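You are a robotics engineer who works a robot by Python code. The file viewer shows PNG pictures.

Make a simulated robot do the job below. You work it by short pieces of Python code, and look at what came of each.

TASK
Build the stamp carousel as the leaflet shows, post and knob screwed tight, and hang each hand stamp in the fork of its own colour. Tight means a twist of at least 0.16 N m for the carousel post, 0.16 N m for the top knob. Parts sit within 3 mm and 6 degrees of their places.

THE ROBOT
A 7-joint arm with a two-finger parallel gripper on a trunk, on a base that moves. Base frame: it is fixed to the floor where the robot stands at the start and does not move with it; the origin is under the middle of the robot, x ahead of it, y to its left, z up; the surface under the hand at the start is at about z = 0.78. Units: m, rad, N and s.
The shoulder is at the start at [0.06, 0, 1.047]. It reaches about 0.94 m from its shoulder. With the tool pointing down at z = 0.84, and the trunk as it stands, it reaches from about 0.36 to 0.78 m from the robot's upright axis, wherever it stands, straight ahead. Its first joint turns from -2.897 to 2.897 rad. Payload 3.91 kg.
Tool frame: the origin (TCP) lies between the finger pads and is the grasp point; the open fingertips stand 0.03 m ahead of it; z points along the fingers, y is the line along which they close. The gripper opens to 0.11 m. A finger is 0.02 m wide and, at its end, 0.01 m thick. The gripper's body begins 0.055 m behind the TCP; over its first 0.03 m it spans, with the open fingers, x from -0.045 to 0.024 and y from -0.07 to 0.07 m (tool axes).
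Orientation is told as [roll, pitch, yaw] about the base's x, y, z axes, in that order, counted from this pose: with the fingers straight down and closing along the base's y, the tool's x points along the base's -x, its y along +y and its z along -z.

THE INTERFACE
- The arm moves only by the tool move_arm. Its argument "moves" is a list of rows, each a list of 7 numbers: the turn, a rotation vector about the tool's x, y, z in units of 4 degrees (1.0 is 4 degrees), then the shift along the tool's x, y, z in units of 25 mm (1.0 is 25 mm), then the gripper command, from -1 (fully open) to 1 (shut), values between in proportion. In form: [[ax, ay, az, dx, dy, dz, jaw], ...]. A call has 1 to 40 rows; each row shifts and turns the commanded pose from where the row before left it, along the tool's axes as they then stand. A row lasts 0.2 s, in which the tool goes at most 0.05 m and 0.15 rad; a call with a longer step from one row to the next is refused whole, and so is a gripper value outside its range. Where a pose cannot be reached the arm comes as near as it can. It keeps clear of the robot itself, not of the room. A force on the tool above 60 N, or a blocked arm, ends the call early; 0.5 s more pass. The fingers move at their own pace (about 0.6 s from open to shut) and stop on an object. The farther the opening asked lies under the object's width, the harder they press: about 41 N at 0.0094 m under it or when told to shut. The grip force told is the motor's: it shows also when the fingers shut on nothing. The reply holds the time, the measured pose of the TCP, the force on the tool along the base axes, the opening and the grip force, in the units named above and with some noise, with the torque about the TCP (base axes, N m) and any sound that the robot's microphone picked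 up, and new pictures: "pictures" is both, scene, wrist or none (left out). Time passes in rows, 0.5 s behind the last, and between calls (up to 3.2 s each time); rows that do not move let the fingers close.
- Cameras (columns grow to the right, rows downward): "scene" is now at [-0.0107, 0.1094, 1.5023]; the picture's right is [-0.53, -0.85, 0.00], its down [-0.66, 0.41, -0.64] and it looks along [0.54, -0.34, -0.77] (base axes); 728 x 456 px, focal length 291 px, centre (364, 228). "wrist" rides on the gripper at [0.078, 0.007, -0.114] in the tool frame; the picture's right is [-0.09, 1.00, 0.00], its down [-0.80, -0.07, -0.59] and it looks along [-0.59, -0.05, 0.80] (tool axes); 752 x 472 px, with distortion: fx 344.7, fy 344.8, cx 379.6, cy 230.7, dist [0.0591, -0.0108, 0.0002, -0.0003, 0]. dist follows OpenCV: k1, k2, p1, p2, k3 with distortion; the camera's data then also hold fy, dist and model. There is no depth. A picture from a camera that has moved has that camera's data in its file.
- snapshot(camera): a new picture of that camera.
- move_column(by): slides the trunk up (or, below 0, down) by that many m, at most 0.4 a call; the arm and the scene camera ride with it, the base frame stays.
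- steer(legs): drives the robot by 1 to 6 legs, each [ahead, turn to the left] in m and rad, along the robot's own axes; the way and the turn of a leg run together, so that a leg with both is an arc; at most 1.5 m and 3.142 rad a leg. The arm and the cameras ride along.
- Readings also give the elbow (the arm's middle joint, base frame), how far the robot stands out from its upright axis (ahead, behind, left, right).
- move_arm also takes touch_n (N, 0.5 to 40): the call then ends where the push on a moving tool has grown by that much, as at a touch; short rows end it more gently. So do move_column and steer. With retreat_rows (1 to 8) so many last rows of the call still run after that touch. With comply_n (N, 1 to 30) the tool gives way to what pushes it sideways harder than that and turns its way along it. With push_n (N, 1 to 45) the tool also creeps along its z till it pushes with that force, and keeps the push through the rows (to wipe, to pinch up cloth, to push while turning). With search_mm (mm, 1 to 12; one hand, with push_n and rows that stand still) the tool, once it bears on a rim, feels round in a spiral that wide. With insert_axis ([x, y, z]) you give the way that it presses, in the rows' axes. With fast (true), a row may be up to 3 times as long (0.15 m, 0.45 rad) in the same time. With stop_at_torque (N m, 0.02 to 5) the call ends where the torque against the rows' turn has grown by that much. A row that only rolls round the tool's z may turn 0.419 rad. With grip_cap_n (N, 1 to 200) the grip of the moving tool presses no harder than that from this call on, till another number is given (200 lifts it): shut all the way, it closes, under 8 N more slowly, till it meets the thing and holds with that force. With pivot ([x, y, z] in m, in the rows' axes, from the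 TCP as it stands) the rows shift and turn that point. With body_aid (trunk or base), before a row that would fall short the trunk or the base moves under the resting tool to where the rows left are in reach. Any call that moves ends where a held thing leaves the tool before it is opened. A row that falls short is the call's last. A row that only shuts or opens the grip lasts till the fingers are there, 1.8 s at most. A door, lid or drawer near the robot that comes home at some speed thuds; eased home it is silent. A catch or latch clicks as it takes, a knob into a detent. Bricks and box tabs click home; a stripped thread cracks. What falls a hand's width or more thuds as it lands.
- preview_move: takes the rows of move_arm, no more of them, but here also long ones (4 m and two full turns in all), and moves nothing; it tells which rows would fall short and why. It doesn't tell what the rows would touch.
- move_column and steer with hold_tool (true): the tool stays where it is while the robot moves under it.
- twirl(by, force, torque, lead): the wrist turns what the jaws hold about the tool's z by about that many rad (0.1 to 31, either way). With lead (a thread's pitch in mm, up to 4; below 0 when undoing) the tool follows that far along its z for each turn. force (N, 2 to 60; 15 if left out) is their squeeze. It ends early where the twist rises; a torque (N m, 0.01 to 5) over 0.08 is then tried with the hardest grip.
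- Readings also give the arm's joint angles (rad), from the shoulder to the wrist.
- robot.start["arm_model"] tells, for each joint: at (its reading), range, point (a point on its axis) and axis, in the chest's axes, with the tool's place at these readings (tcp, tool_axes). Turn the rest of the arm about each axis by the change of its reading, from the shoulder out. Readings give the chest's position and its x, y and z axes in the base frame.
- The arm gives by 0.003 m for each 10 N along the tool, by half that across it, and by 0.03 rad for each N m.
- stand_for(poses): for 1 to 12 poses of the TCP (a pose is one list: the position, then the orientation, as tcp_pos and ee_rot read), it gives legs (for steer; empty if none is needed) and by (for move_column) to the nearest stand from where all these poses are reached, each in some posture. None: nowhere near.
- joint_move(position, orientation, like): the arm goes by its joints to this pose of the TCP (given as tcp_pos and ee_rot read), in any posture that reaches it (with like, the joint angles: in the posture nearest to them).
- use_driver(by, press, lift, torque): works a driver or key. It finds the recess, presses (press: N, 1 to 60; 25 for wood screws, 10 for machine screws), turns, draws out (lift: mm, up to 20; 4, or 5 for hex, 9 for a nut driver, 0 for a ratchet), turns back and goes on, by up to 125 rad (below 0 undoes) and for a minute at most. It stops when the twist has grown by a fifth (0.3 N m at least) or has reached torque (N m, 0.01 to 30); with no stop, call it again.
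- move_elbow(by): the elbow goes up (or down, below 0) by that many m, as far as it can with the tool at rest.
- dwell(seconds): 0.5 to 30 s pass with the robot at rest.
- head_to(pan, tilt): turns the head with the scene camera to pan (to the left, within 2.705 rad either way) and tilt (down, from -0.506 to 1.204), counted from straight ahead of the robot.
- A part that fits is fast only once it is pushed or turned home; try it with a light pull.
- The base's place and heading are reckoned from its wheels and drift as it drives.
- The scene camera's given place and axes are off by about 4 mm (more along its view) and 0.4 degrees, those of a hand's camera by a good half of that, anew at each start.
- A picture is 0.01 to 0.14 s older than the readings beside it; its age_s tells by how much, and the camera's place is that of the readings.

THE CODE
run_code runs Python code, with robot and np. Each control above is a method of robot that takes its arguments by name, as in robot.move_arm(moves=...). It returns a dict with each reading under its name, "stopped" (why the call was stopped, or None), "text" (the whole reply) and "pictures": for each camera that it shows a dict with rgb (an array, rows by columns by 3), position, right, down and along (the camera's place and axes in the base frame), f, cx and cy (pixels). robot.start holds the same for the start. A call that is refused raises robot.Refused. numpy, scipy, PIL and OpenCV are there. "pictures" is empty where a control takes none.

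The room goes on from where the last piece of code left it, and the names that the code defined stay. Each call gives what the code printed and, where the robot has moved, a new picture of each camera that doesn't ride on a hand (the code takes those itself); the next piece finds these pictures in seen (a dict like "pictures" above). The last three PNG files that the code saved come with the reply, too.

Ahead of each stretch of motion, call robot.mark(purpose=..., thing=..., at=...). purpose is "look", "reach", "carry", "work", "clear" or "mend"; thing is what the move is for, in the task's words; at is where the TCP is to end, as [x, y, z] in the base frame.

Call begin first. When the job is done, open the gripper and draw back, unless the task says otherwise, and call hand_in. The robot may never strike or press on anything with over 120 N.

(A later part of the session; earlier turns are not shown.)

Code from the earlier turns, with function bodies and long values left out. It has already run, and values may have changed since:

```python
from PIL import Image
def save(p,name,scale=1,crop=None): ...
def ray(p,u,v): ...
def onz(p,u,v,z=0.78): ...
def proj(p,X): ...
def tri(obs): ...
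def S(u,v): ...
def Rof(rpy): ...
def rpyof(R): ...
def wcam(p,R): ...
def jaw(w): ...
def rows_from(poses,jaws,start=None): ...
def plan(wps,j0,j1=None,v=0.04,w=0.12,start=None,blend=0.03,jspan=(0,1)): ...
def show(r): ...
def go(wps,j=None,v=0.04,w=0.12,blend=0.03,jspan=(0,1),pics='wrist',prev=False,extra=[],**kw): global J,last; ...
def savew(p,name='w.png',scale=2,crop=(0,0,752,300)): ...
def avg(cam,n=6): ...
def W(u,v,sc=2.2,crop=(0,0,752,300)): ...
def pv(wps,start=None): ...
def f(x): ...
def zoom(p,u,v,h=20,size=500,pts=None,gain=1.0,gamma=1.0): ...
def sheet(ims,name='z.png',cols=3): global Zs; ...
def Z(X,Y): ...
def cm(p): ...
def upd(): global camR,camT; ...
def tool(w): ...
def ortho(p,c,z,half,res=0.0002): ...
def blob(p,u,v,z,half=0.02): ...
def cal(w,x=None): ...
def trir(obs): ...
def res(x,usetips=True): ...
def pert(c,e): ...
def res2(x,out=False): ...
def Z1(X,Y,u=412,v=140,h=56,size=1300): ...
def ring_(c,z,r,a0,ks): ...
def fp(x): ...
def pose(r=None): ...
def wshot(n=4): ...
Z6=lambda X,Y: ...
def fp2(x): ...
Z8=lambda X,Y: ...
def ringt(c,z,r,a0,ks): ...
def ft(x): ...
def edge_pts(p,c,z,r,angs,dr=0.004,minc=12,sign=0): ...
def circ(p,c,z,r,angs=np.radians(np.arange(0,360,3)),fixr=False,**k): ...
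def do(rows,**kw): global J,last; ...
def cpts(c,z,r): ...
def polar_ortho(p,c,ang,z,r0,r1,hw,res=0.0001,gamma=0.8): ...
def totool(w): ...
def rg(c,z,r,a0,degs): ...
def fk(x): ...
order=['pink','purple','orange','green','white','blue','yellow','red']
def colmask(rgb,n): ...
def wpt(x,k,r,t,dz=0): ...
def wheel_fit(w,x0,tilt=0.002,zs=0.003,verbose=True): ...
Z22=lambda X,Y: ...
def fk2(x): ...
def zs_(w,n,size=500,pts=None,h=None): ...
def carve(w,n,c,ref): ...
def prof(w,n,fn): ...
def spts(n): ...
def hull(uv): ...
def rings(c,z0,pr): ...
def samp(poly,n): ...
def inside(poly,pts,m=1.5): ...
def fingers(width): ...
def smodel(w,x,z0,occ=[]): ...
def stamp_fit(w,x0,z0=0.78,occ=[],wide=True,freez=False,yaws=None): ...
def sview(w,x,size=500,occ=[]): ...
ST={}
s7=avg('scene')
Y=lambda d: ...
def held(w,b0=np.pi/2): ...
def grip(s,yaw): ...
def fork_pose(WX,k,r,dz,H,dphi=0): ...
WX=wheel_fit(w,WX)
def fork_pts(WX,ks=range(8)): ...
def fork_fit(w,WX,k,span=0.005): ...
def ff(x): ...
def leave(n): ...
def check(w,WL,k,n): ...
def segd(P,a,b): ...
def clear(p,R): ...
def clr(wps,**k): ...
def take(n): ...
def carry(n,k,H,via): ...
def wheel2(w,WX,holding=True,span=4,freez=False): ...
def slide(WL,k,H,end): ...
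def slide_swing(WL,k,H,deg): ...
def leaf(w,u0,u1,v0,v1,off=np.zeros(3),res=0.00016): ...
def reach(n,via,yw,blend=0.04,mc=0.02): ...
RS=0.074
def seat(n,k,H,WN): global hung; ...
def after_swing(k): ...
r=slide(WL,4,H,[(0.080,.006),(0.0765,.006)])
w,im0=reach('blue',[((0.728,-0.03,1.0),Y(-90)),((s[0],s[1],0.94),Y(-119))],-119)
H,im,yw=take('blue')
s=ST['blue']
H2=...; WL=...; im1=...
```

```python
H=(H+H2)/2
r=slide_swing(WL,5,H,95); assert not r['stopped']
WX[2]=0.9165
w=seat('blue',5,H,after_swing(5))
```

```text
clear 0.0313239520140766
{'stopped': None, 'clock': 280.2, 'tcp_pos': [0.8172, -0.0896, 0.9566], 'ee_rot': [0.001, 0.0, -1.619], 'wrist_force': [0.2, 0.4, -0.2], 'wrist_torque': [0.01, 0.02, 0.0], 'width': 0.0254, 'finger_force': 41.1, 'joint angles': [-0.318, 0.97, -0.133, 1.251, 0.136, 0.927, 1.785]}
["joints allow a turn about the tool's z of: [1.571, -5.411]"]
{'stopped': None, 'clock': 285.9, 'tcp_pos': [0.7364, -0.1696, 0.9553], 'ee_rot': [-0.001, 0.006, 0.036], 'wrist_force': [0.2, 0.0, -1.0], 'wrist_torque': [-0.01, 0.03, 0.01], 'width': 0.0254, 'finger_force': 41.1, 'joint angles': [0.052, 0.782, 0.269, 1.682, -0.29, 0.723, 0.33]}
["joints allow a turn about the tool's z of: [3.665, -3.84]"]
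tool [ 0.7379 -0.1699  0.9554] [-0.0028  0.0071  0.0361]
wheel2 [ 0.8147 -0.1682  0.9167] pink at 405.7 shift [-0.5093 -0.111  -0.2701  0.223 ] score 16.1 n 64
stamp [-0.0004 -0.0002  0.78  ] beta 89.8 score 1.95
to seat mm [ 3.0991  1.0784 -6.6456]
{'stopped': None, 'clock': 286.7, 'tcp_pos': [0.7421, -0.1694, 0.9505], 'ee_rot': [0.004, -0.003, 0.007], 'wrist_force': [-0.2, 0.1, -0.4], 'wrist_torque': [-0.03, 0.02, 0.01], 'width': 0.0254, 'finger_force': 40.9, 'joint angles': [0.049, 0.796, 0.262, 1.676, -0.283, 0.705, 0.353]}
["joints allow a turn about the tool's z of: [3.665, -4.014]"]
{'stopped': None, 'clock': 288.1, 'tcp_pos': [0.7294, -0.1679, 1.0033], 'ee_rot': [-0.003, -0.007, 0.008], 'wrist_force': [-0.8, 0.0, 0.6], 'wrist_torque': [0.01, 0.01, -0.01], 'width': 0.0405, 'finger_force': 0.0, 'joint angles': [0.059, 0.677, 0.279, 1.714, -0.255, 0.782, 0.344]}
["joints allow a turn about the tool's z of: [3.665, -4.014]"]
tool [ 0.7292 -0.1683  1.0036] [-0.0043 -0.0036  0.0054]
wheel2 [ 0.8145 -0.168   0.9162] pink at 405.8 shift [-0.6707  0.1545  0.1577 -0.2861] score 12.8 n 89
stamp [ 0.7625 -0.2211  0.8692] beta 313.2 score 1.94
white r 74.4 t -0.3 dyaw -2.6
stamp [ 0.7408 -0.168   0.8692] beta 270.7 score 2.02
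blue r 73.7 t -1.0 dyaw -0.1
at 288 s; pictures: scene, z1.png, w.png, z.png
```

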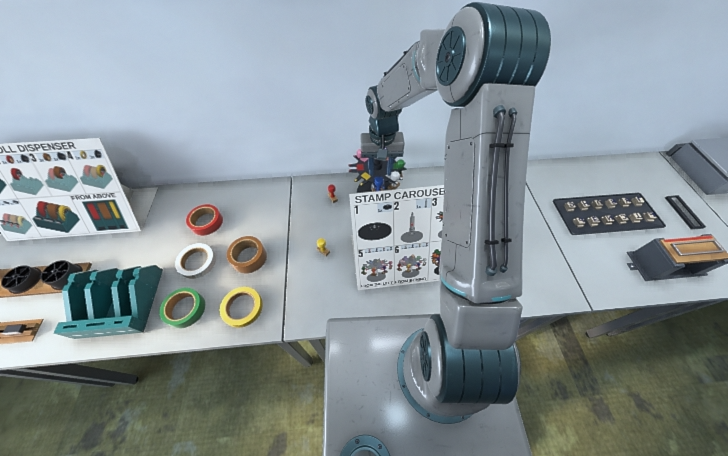

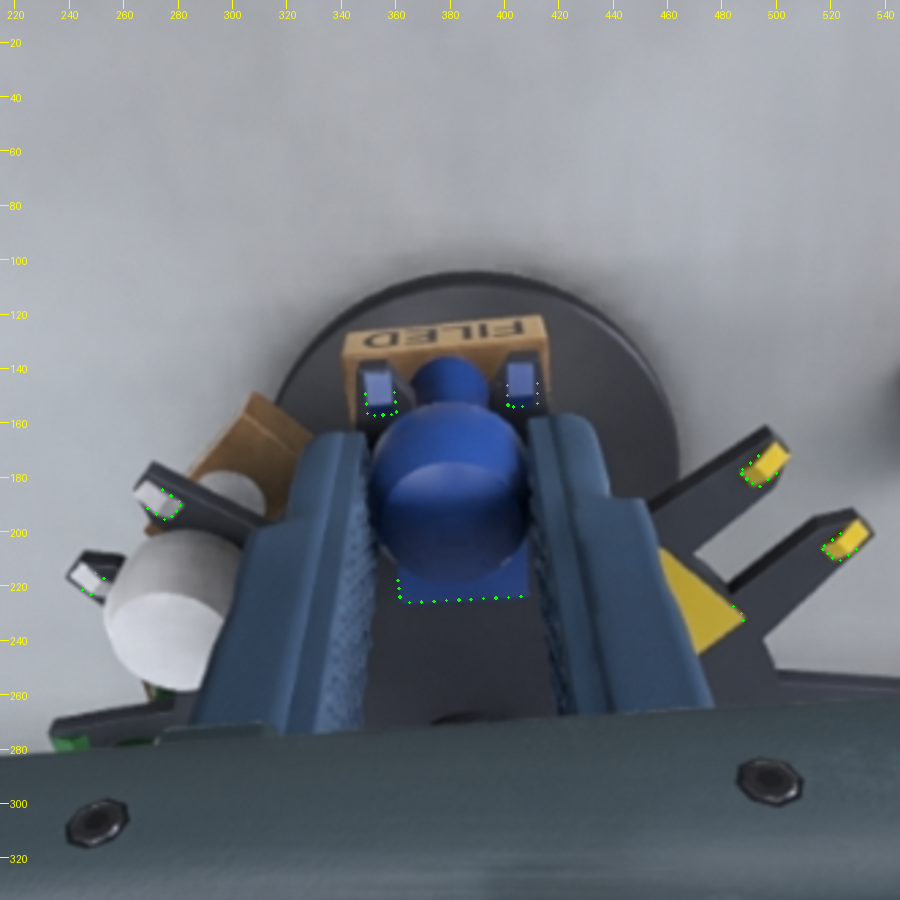

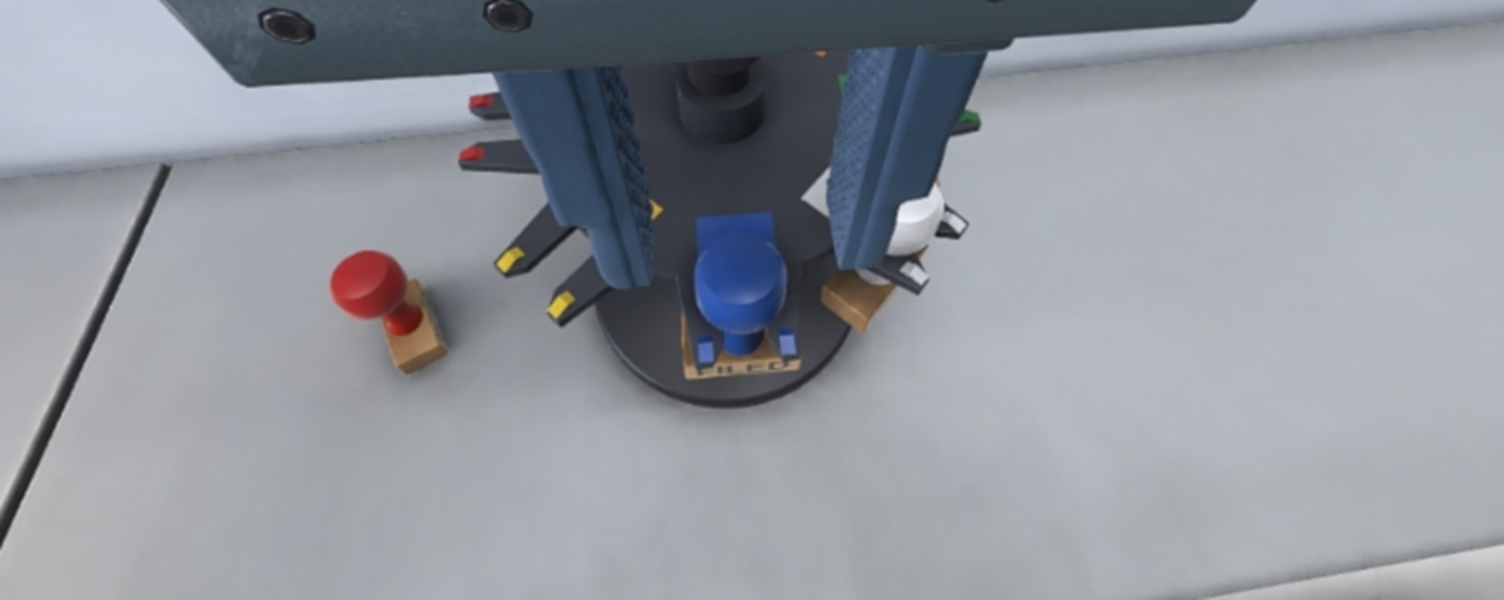

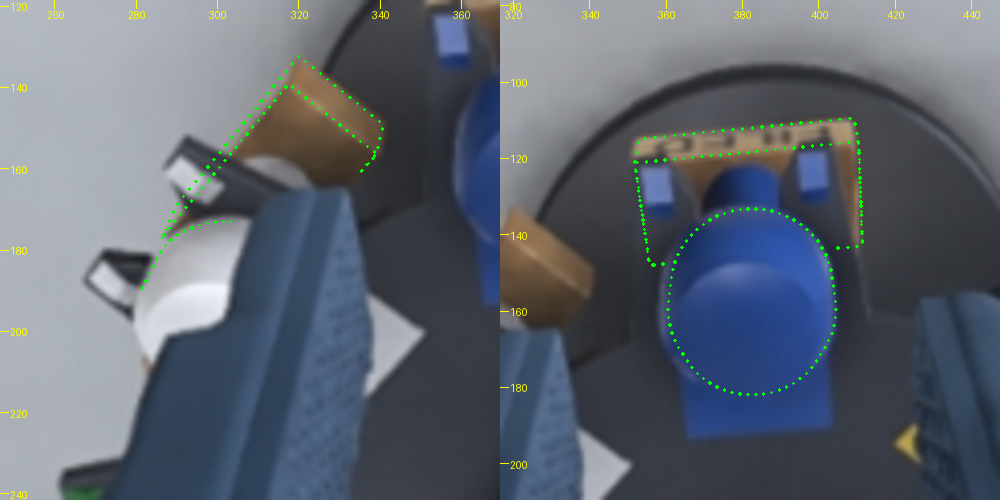

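```python
s=ST['yellow']; WX[2]=0.917
w,im0=reach('yellow',[((0.715,0.04,1.0),Y(-15)),((s[0]+0.01,s[1]+0.045,0.94),Y(-38))],-39,mc=0.015)
H,im,yw=take('yellow'); s=ST['yellow']
def carry2(n,k,H,via,mc):
    P,R=fork_pose(WX,k,0.118,0.008,H); P2,_=fork_pose(WX,k,0.145,0.009,H)
    wp=via+[(P2,R),(P,R)]; assert clr(wp,blend=0.035)>mc
    robot.mark(purpose='carry',thing=n+' stamp',at=fork_pose(WX,k,RS,0,H)[0].tolist())
    r=go(wp,v=0.035,blend=0.035,pics=None); assert not r['stopped']
    w=wshot(3); H2,im=held(w); WL,sc_,im1=fork_fit(w,WX,k); return w,H2,WL,sc_,im1
w,H2,WL,sc_,im1=carry2('yellow',6,H,[((s[0],s[1]+0.003,0.885),Y(yw)),((0.615,0.04,0.93),Y(yw-1)),((0.695,0.015,0.957),Y(-44))],0.015); sheet([im0,im1])
```

```text
clearance {'body': 0.018, 'fing': 0.06, 'cam': 0.062, 'wrist': 0.034, 'fore': 0.051}
{'stopped': None, 'clock': 291.0, 'tcp_pos': [0.5811, 0.0131, 0.8973], 'ee_rot': [0.002, 0.002, -0.685], 'wrist_force': [-1.3, 0.2, 0.1], 'wrist_torque': [-0.01, 0.0, 0.0], 'width': 0.0405, 'finger_force': 0.0, 'joint angles': [-0.529, 0.752, 0.077, 1.981, -0.12, 0.415, 1.386]}
tool [0.5824 0.0108 0.8968] [-0.0014  0.0051 -0.6849]
stamp [0.5809 0.0124 0.78  ] beta 49.8 score 2.65
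{'stopped': None, 'clock': 292.6, 'tcp_pos': [0.5809, 0.0146, 0.8607], 'ee_rot': [0.004, -0.003, -0.698], 'wrist_force': [0.2, -0.3, -0.2], 'wrist_torque': [0.01, -0.01, 0.0], 'width': 0.0253, 'finger_force': 40.8, 'joint angles': [-0.559, 0.838, 0.049, 1.965, -0.117, 0.337, 1.407]}
tool [0.5803 0.0133 0.8596] [ 0.0043 -0.0032 -0.6996]
stamp [ 0.0001 -0.0003  0.78  ] beta 91.0 score 2.37
clearance {'body': 0.021, 'fing': 0.067, 'cam': 0.079, 'wrist': 0.035, 'fore': 0.04}
{'stopped': None, 'clock': 295.0, 'tcp_pos': [0.7306, -0.0848, 0.9571], 'ee_rot': [-0.004, 0.004, -0.783], 'wrist_force': [0.3, -0.2, -0.5], 'wrist_torque': [-0.02, 0.04, -0.01], 'width': 0.0253, 'finger_force': 40.4, 'joint angles': [-0.225, 0.785, 0.094, 1.634, -0.096, 0.731, 1.154]}
tool [ 0.7317 -0.085   0.9572] [-0.0047  0.005  -0.7845]
stamp [ 0.0004 -0.0003  0.78  ] beta 91.2 score 2.43
fork shift mm (radial, tangential) [1.054  0.0197] score 26.2
at 295 s; pictures: scene, z.png
```

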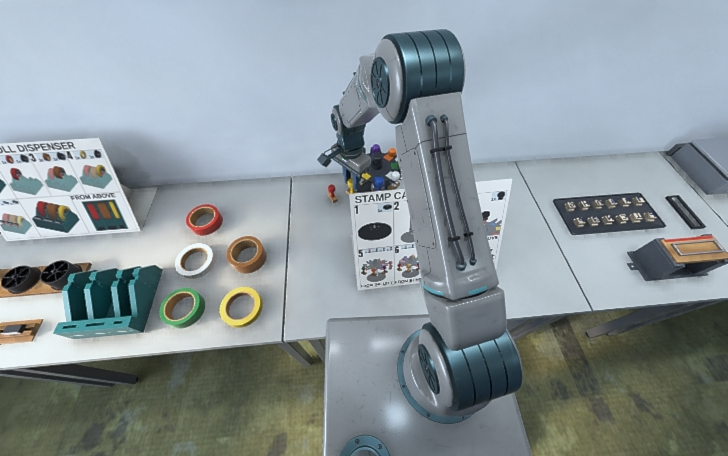

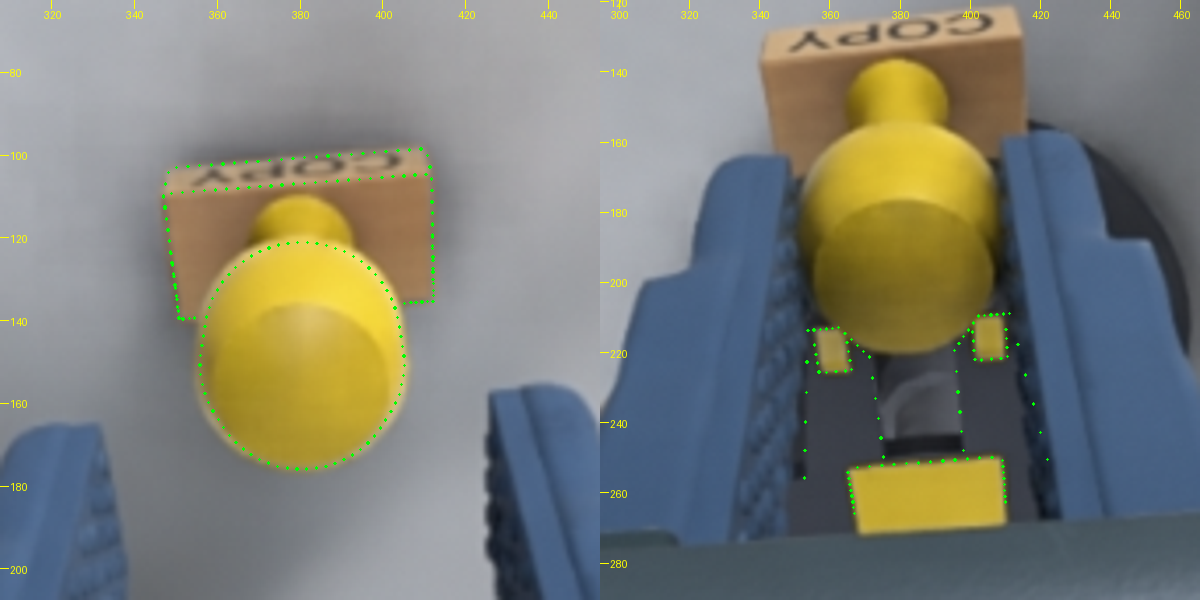

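```python
H=(H+H2)/2
r=slide(WL,6,H,[(0.079,.006),(0.0755,.005)]); assert not r['stopped']
w=seat('yellow',6,H,WX)
```

```text
{'stopped': None, 'clock': 297.1, 'tcp_pos': [0.7598, -0.1145, 0.9542], 'ee_rot': [0.003, -0.003, -0.792], 'wrist_force': [0.0, -1.1, -0.7], 'wrist_torque': [-0.01, 0.01, -0.01], 'width': 0.0253, 'finger_force': 40.6, 'joint angles': [-0.171, 0.827, 0.087, 1.557, -0.096, 0.759, 1.098]}
["joints allow a turn about the tool's z of: [2.618, -4.712]"]
tool [ 0.7596 -0.1139  0.9543] [ 0.0034 -0.0024 -0.7932]
wheel2 [ 0.8144 -0.168   0.9166] pink at 405.8 shift [-0.7472  0.0932 -0.0495 -0.358 ] score 17.4 n 64
stamp [0.0001 0.     0.78  ] beta 90.7 score 2.53
to seat mm [ 1.8504 -2.1117 -5.6205]
{'stopped': None, 'clock': 297.9, 'tcp_pos': [0.7617, -0.1163, 0.9486], 'ee_rot': [0.003, -0.003, -0.792], 'wrist_force': [0.6, -0.2, 0.8], 'wrist_torque': [-0.02, 0.0, 0.0], 'width': 0.0253, 'finger_force': 41.2, 'joint angles': [-0.168, 0.838, 0.086, 1.552, -0.096, 0.752, 1.094]}
["joints allow a turn about the tool's z of: [2.618, -4.712]"]
{'stopped': None, 'clock': 299.5, 'tcp_pos': [0.7524, -0.1084, 1.0059], 'ee_rot': [-0.002, 0.003, -0.793], 'wrist_force': [-0.4, 0.1, 0.7], 'wrist_torque': [-0.01, -0.01, 0.03], 'width': 0.04, 'finger_force': 0.1, 'joint angles': [-0.178, 0.733, 0.091, 1.564, -0.08, 0.852, 1.1]}
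["joints allow a turn about the tool's z of: [2.618, -4.712]"]
tool [ 0.7522 -0.1092  1.0053] [-0.003   0.0045 -0.7954]
wheel2 [ 0.8139 -0.1681  0.9161] pink at 405.9 shift [-1.3128  0.0336  0.1751 -0.8566] score 17.1 n 94
stamp [ 0.7406 -0.1694  0.8692] beta 272.0 score 2.39
blue r 73.3 t 0.1 dyaw 1.1
stamp [ 0.7617 -0.1165  0.8692] beta 225.3 score 2.47
yellow r 73.4 t -0.8 dyaw -0.6
at 300 s; pictures: scene, z1.png, w.png, z.png
```

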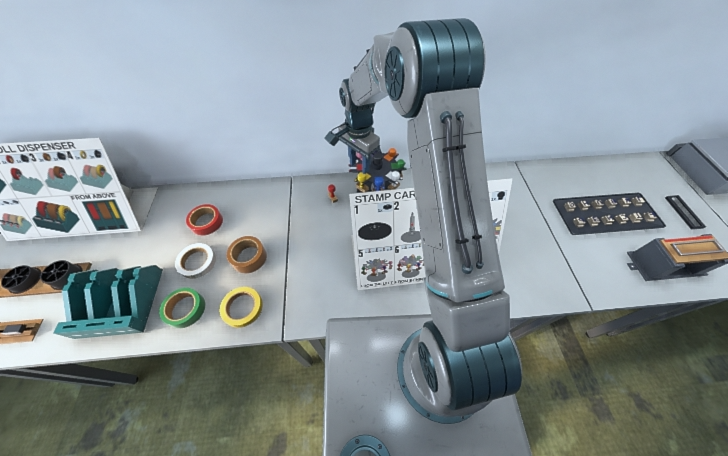

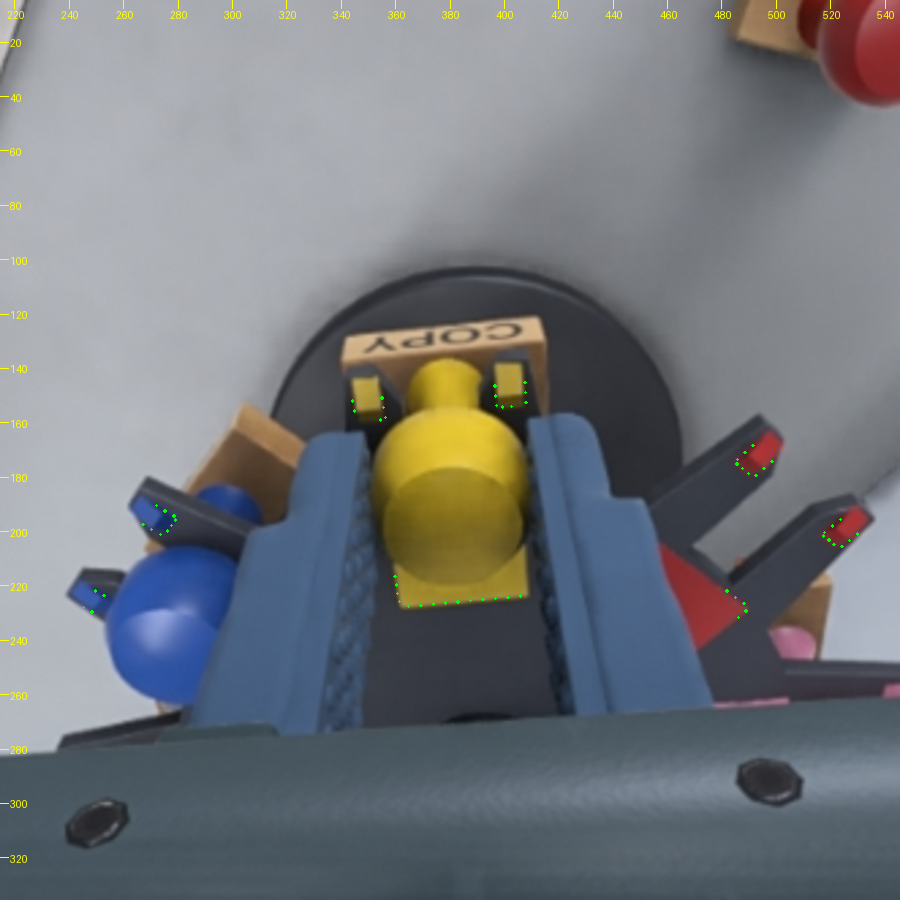

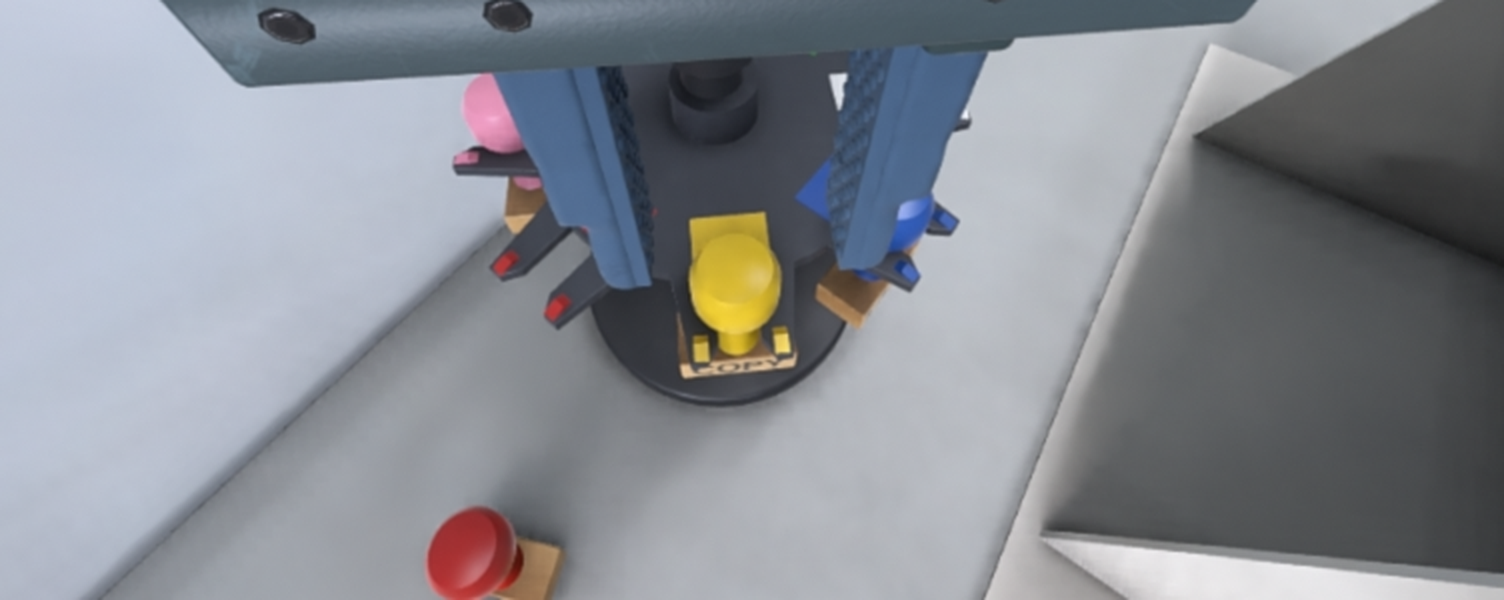

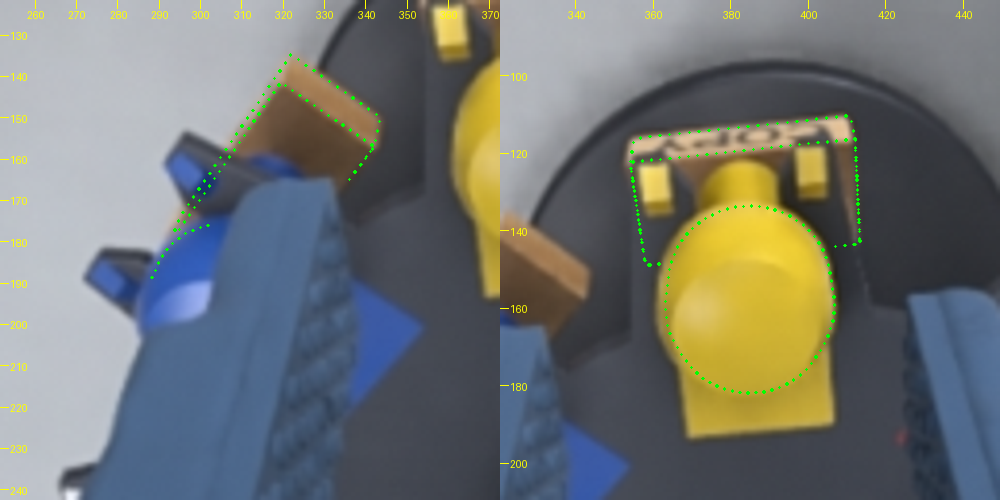

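```python
s=ST['red']; s[:2]=[0.796,-0.0132]; WX[2]=0.916
w,im0=reach('red',[((0.787,-0.015,1.0),Y(-70)),((s[0],s[1],0.945),Y(-74))],-74,blend=0.03)
s=ST['red']; yw=np.degrees(s[2])-90-12; p,R=pose(); assert np.linalg.norm(s[:2]-p[:2])<0.008 and abs(yw+74)<5
r=grip(s,yw); assert not r['stopped'] and 0.023<r['width']<0.028
w=wshot(3); H,im=held(w,np.radians(102))
P,R=fork_pose(WX,7,0.118,0.008,H)
robot.mark(purpose='carry',thing='red stamp',at=fork_pose(WX,7,RS,0,H)[0].tolist())
r=go([((s[0],s[1],0.90),Y(yw-3)),(fork_pose(WX,7,0.15,0.009,H)[0],R),(P,R)],v=0.03,blend=0.025,pics=None)
w=wshot(3); H2,im=held(w,np.radians(102)); WL,sc_,im1=fork_fit(w,WX,7); sheet([im0,im1])
```

```text
clearance {'body': 0.093, 'fing': 0.115, 'cam': 0.113, 'wrist': 0.134, 'fore': 0.108}
{'stopped': None, 'clock': 301.6, 'tcp_pos': [0.7952, -0.0109, 0.8955], 'ee_rot': [-0.006, -0.004, -1.29], 'wrist_force': [-0.7, 0.2, -1.1], 'wrist_torque': [-0.02, -0.01, -0.01], 'width': 0.04, 'finger_force': 0.1, 'joint angles': [-0.38, 1.079, -0.014, 1.213, 0.012, 0.855, 1.663]}
tool [ 0.7954 -0.0115  0.8966] [-0.0068 -0.0035 -1.2912]
stamp [ 0.7954 -0.013   0.78  ] beta 27.3 score 2.57
{'stopped': None, 'clock': 303.2, 'tcp_pos': [0.7954, -0.0123, 0.859], 'ee_rot': [0.008, 0.001, -1.299], 'wrist_force': [-0.1, -1.1, 0.5], 'wrist_torque': [-0.01, 0.01, -0.02], 'width': 0.0252, 'finger_force': 41.0, 'joint angles': [-0.377, 1.141, -0.016, 1.203, 0.021, 0.791, 1.662]}
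tool [ 0.7974 -0.0146  0.8578] [ 0.0072  0.0018 -1.3004]
stamp [-0.0005 -0.0007  0.78  ] beta 101.9 score 2.35
{'stopped': None, 'clock': 305.1, 'tcp_pos': [0.8133, -0.0494, 0.9573], 'ee_rot': [-0.005, -0.002, -1.761], 'wrist_force': [0.1, 0.6, 0.0], 'wrist_torque': [0.0, 0.05, 0.03], 'width': 0.0252, 'finger_force': 40.5, 'joint angles': [-0.38, 0.988, -0.134, 1.21, 0.136, 0.955, 1.993]}
tool [ 0.814  -0.05    0.9574] [-0.0034 -0.0021 -1.7622]
stamp [-0.0005 -0.0008  0.78  ] beta 102.0 score 2.27
fork shift mm (radial, tangential) [ 0.2977 -0.9125] score 7.3
at 305 s; pictures: scene, z.png
```

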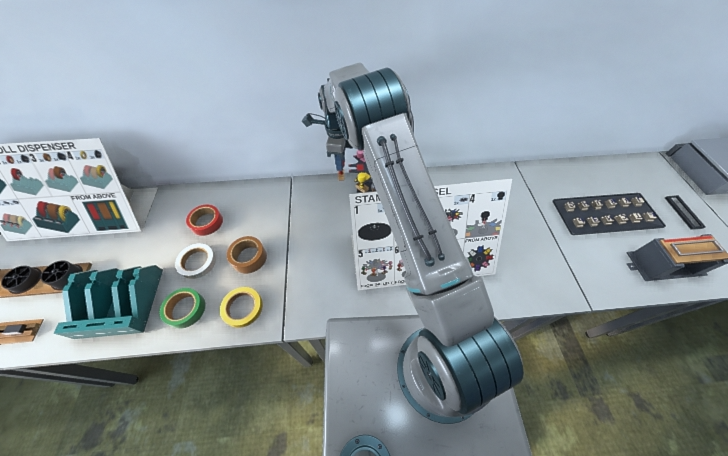

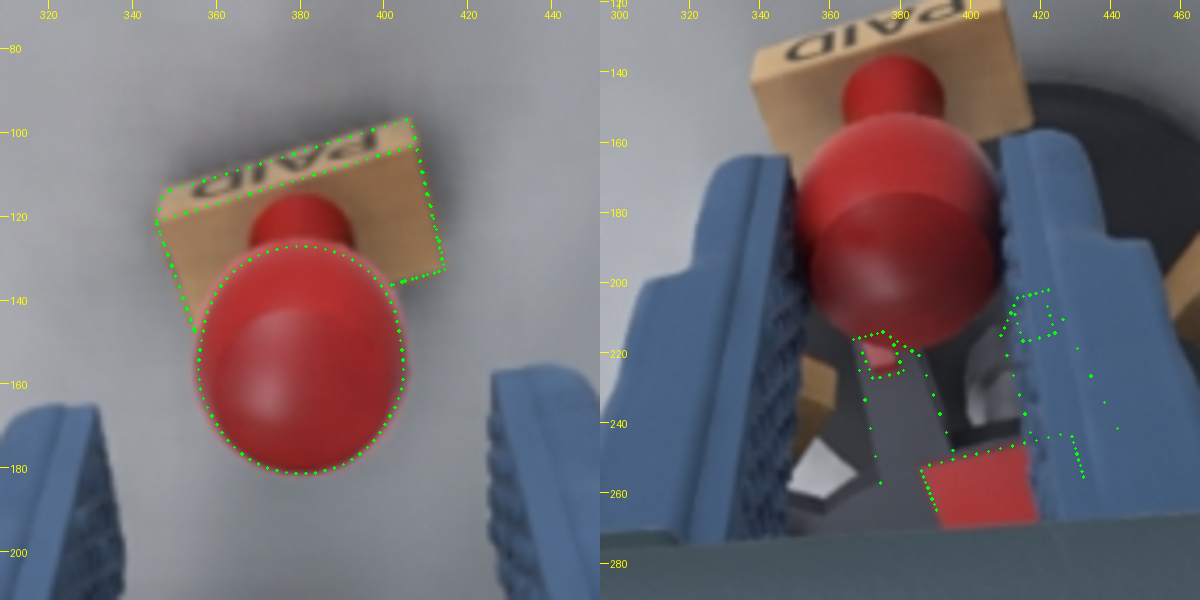

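```python
H=(H+H2)/2
_held=held
def held(w,b0=np.radians(102)): return _held(w,b0)
r=slide(WL,7,H,[(0.079,.006),(0.0755,.005)]); assert not r['stopped']
w=seat('red',7,H,WX)
WL,_,_=wheel2(w,WX,False); sheet([check(w,WL,k,order[k]) for k in (6,7,0)])
```

```text
{'stopped': None, 'clock': 307.3, 'tcp_pos': [0.8142, -0.0932, 0.9535], 'ee_rot': [0.006, -0.001, -1.76], 'wrist_force': [-0.1, 0.3, 0.3], 'wrist_torque': [0.01, 0.0, 0.02], 'width': 0.0252, 'finger_force': 41.1, 'joint angles': [-0.321, 0.965, -0.136, 1.276, 0.138, 0.904, 1.925]}
["joints allow a turn about the tool's z of: [1.571, -5.585]"]
tool [ 0.8146 -0.0936  0.953 ] [ 0.0049 -0.0021 -1.7619]
wheel2 [ 0.8149 -0.169   0.9162] pink at 405.7 shift [-0.2521 -0.8858 -0.2445  0.214 ] score 12.8 n 76
stamp [-0.0007 -0.0009  0.78  ] beta 102.1 score 2.32
to seat mm [ 0.0068 -2.0501 -4.8215]
{'stopped': None, 'clock': 308.2, 'tcp_pos': [0.8146, -0.0947, 0.9481], 'ee_rot': [-0.004, 0.006, -1.769], 'wrist_force': [-0.4, -0.3, 0.5], 'wrist_torque': [0.0, -0.03, -0.02], 'width': 0.0252, 'finger_force': 40.9, 'joint angles': [-0.311, 0.974, -0.131, 1.272, 0.147, 0.908, 1.922]}
["joints allow a turn about the tool's z of: [1.571, -5.585]"]
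{'stopped': None, 'clock': 309.9, 'tcp_pos': [0.8134, -0.0839, 1.0049], 'ee_rot': [-0.002, -0.004, -1.768], 'wrist_force': [0.1, -0.8, -0.1], 'wrist_torque': [0.0, -0.02, 0.0], 'width': 0.0404, 'finger_force': 0.0, 'joint angles': [-0.326, 0.897, -0.124, 1.243, 0.112, 1.012, 1.965]}
["joints allow a turn about the tool's z of: [1.396, -5.585]"]
tool [ 0.8145 -0.0826  1.0049] [-0.0034 -0.0017 -1.7702]
wheel2 [ 0.8149 -0.167   0.916 ] pink at 405.9 shift [-0.2398  1.0991  0.2183 -0.0401] score 12.3 n 107
stamp [ 0.7619 -0.1164  0.869 ] beta 226.3 score 2.16
yellow r 73.3 t 0.6 dyaw 0.4
stamp [ 0.8144 -0.0932  0.869 ] beta 180.7 score 2.44
red r 73.8 t -0.6 dyaw -0.2
wheel2 [ 0.8149 -0.167   0.9159] pink at 405.9 shift [-0.2566  1.1013 -0.0091 -0.0572] score 12.3 n 108
stamp [ 0.762  -0.1163  0.869 ] beta 225.6 score 2.16
yellow r 73.3 t 0.4 dyaw -0.3
stamp [ 0.8144 -0.0932  0.869 ] beta 180.8 score 2.44
red r 73.8 t -0.6 dyaw -0.1
stamp [ 0.8677 -0.1145  0.8689] beta 497.1 score 2.15
pink r 74.5 t -1.3 dyaw 1.2
at 310 s; pictures: scene, z1.png, w.png, z.png
```

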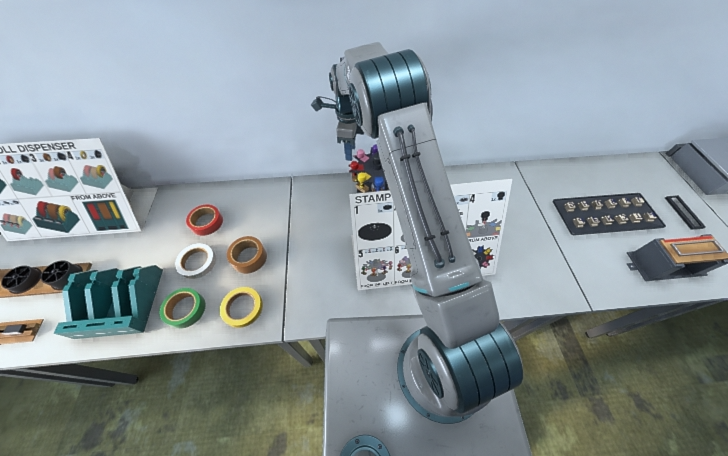

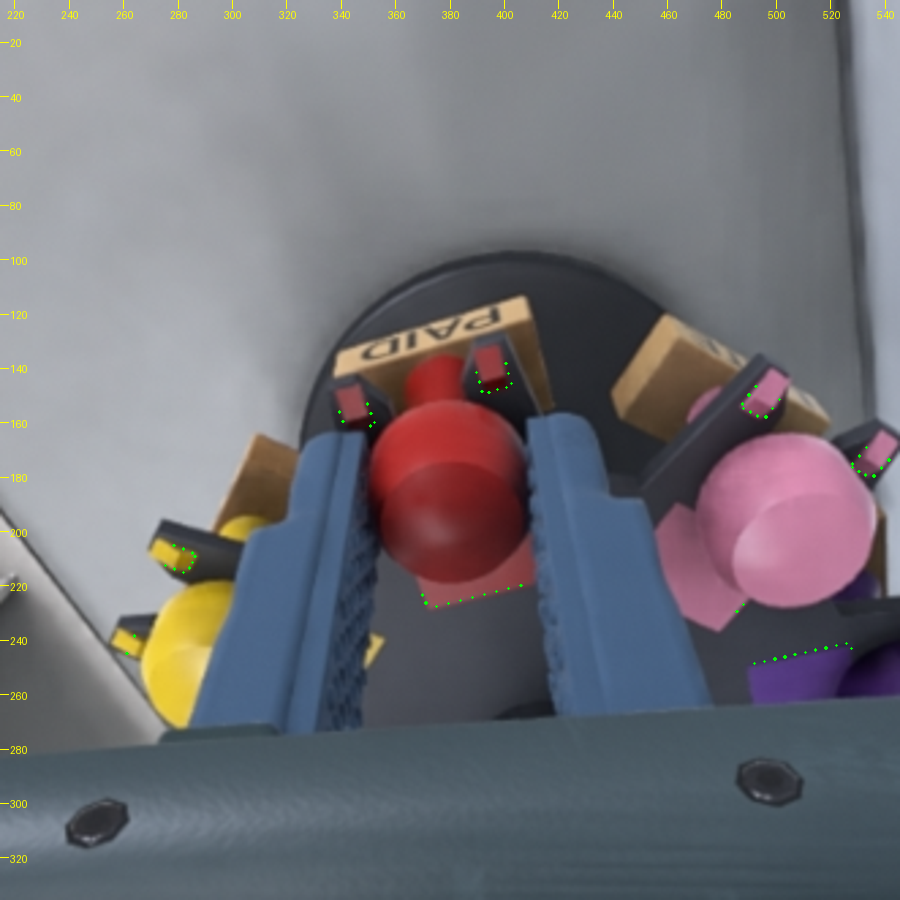

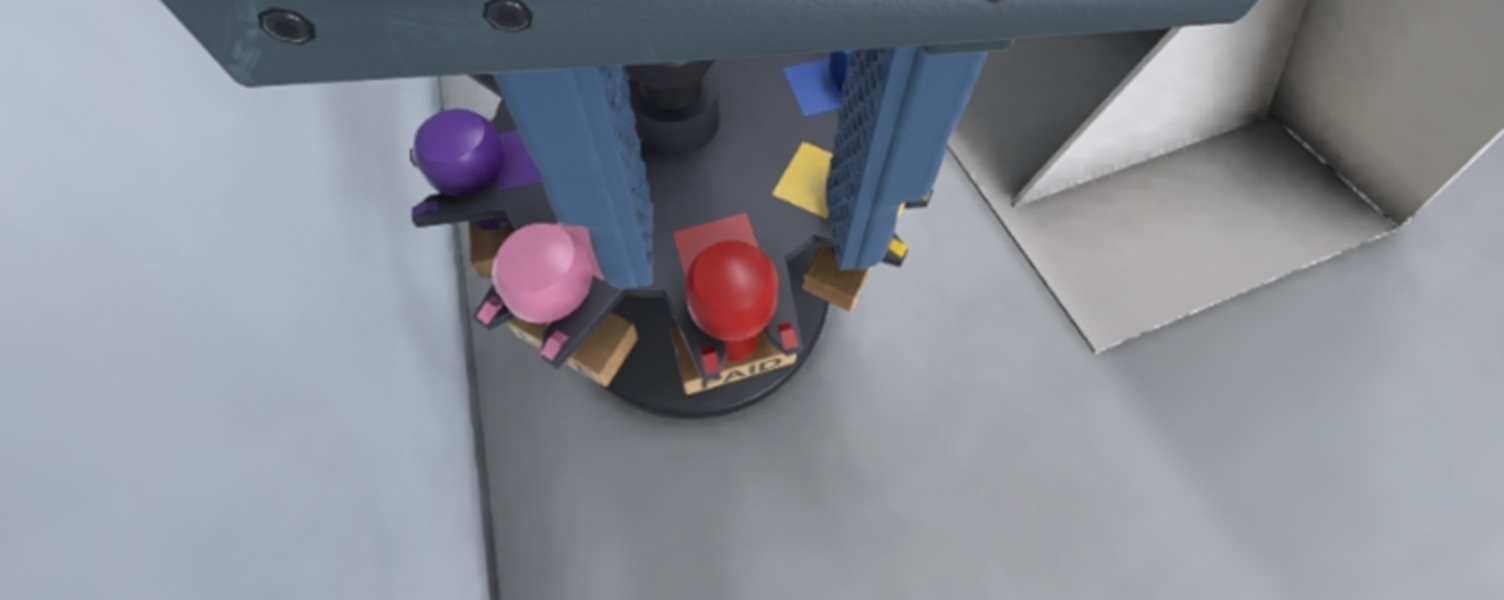

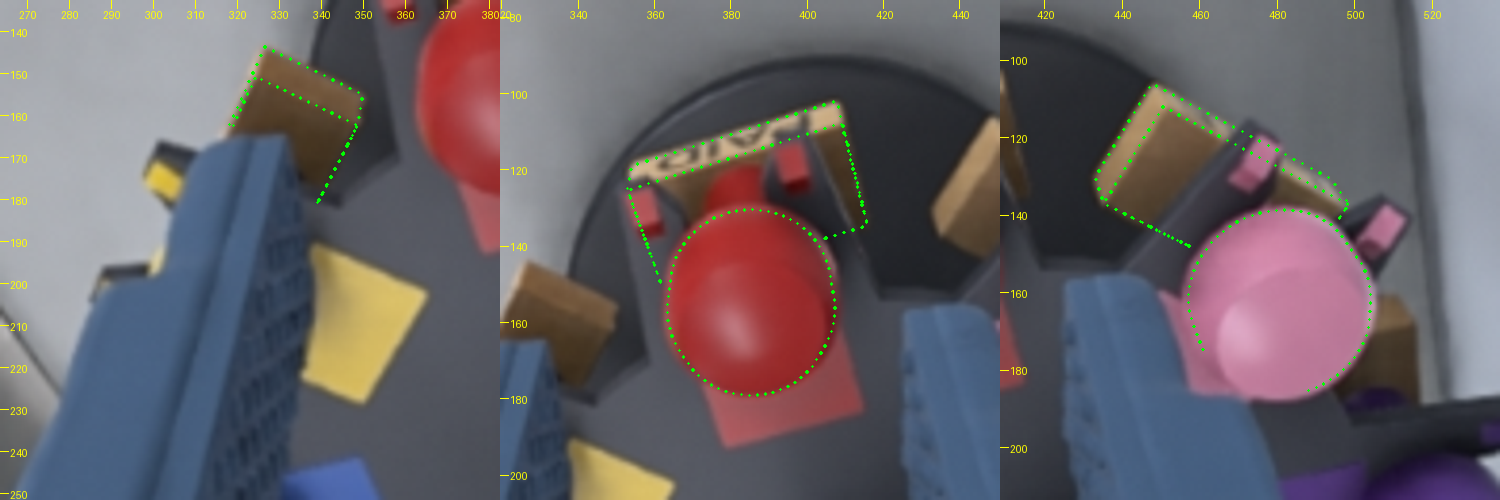

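```python
E=(0.745,-0.18,1.14)
robot.mark(purpose='clear',thing='stamp carousel',at=list(E))
wp=[((0.795,-0.10,1.07),Y(-75)),(E,Y(0))]; clr(wp)
r=go(wp,j=-1.0,pics=None)
wf=wshot(8); WF=wheel_fit(wf,WX,tilt=0.05); savew(wf,'w.png',4,(230,0,560,260))
sheet([check(wf,WF,k,order[k]) for k in range(8)],cols=3)
sf=avg('scene'); o_=Image.new('RGB',(1456,456)); o_.paste(Image.fromarray(s7['rgb']),(0,0)); o_.paste(Image.fromarray(sf['rgb']),(728,0)); o_.save('s.png')
```

```text
clearance {'body': 0.146, 'fing': 0.127, 'cam': 0.184, 'wrist': 0.184, 'fore': 0.186}
{'stopped': None, 'clock': 313.7, 'tcp_pos': [0.7445, -0.1794, 1.1408], 'ee_rot': [0.0, -0.001, -0.001], 'wrist_force': [-0.2, -0.4, 0.2], 'wrist_torque': [-0.01, 0.01, -0.03], 'width': 0.1104, 'finger_force': 0.1, 'joint angles': [0.054, 0.52, 0.248, 1.534, -0.14, 1.103, 0.23]}
tool [ 0.7433 -0.1786  1.1406] [-0.0023 -0.0013  0.0009]
wheel [ 0.8135 -0.1671  0.9154  7.0826 -0.0065 -0.0024] pink at 405.8 deg n [16 16 16 16 13 14 15 16] rms mm 0.16 edge 0.05
stamp [ 0.8665 -0.1143  0.8679] beta 493.5 score 1.78
pink r 74.8 t -1.1 dyaw -2.3
stamp [ 0.8914 -0.1691  0.8679] beta 488.7 score 1.82
purple r 77.9 t -3.0 dyaw 37.8
stamp [ 0.8674 -0.2191  0.8682] beta 408.8 score 2.13
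orange r 74.9 t 0.3 dyaw 3.0
stamp [ 0.8137 -0.2427  0.8686] beta 357.2 score 1.95
green r 75.6 t -0.8 dyaw -3.6
stamp [ 0.7612 -0.2199  0.8689] beta 314.0 score 2.06
white r 74.4 t -0.7 dyaw -1.8
stamp [ 0.7395 -0.167   0.8689] beta 290.7 score 2.04
blue r 74.0 t -1.2 dyaw 19.9
stamp [ 0.7603 -0.1146  0.8686] beta 228.8 score 2.67
yellow r 74.8 t -0.5 dyaw 3.0
stamp [ 0.8133 -0.0924  0.8682] beta 178.2 score 2.06
red r 74.7 t -0.9 dyaw -2.6
at 314 s; pictures: scene, w.png, z.png, s.png
```

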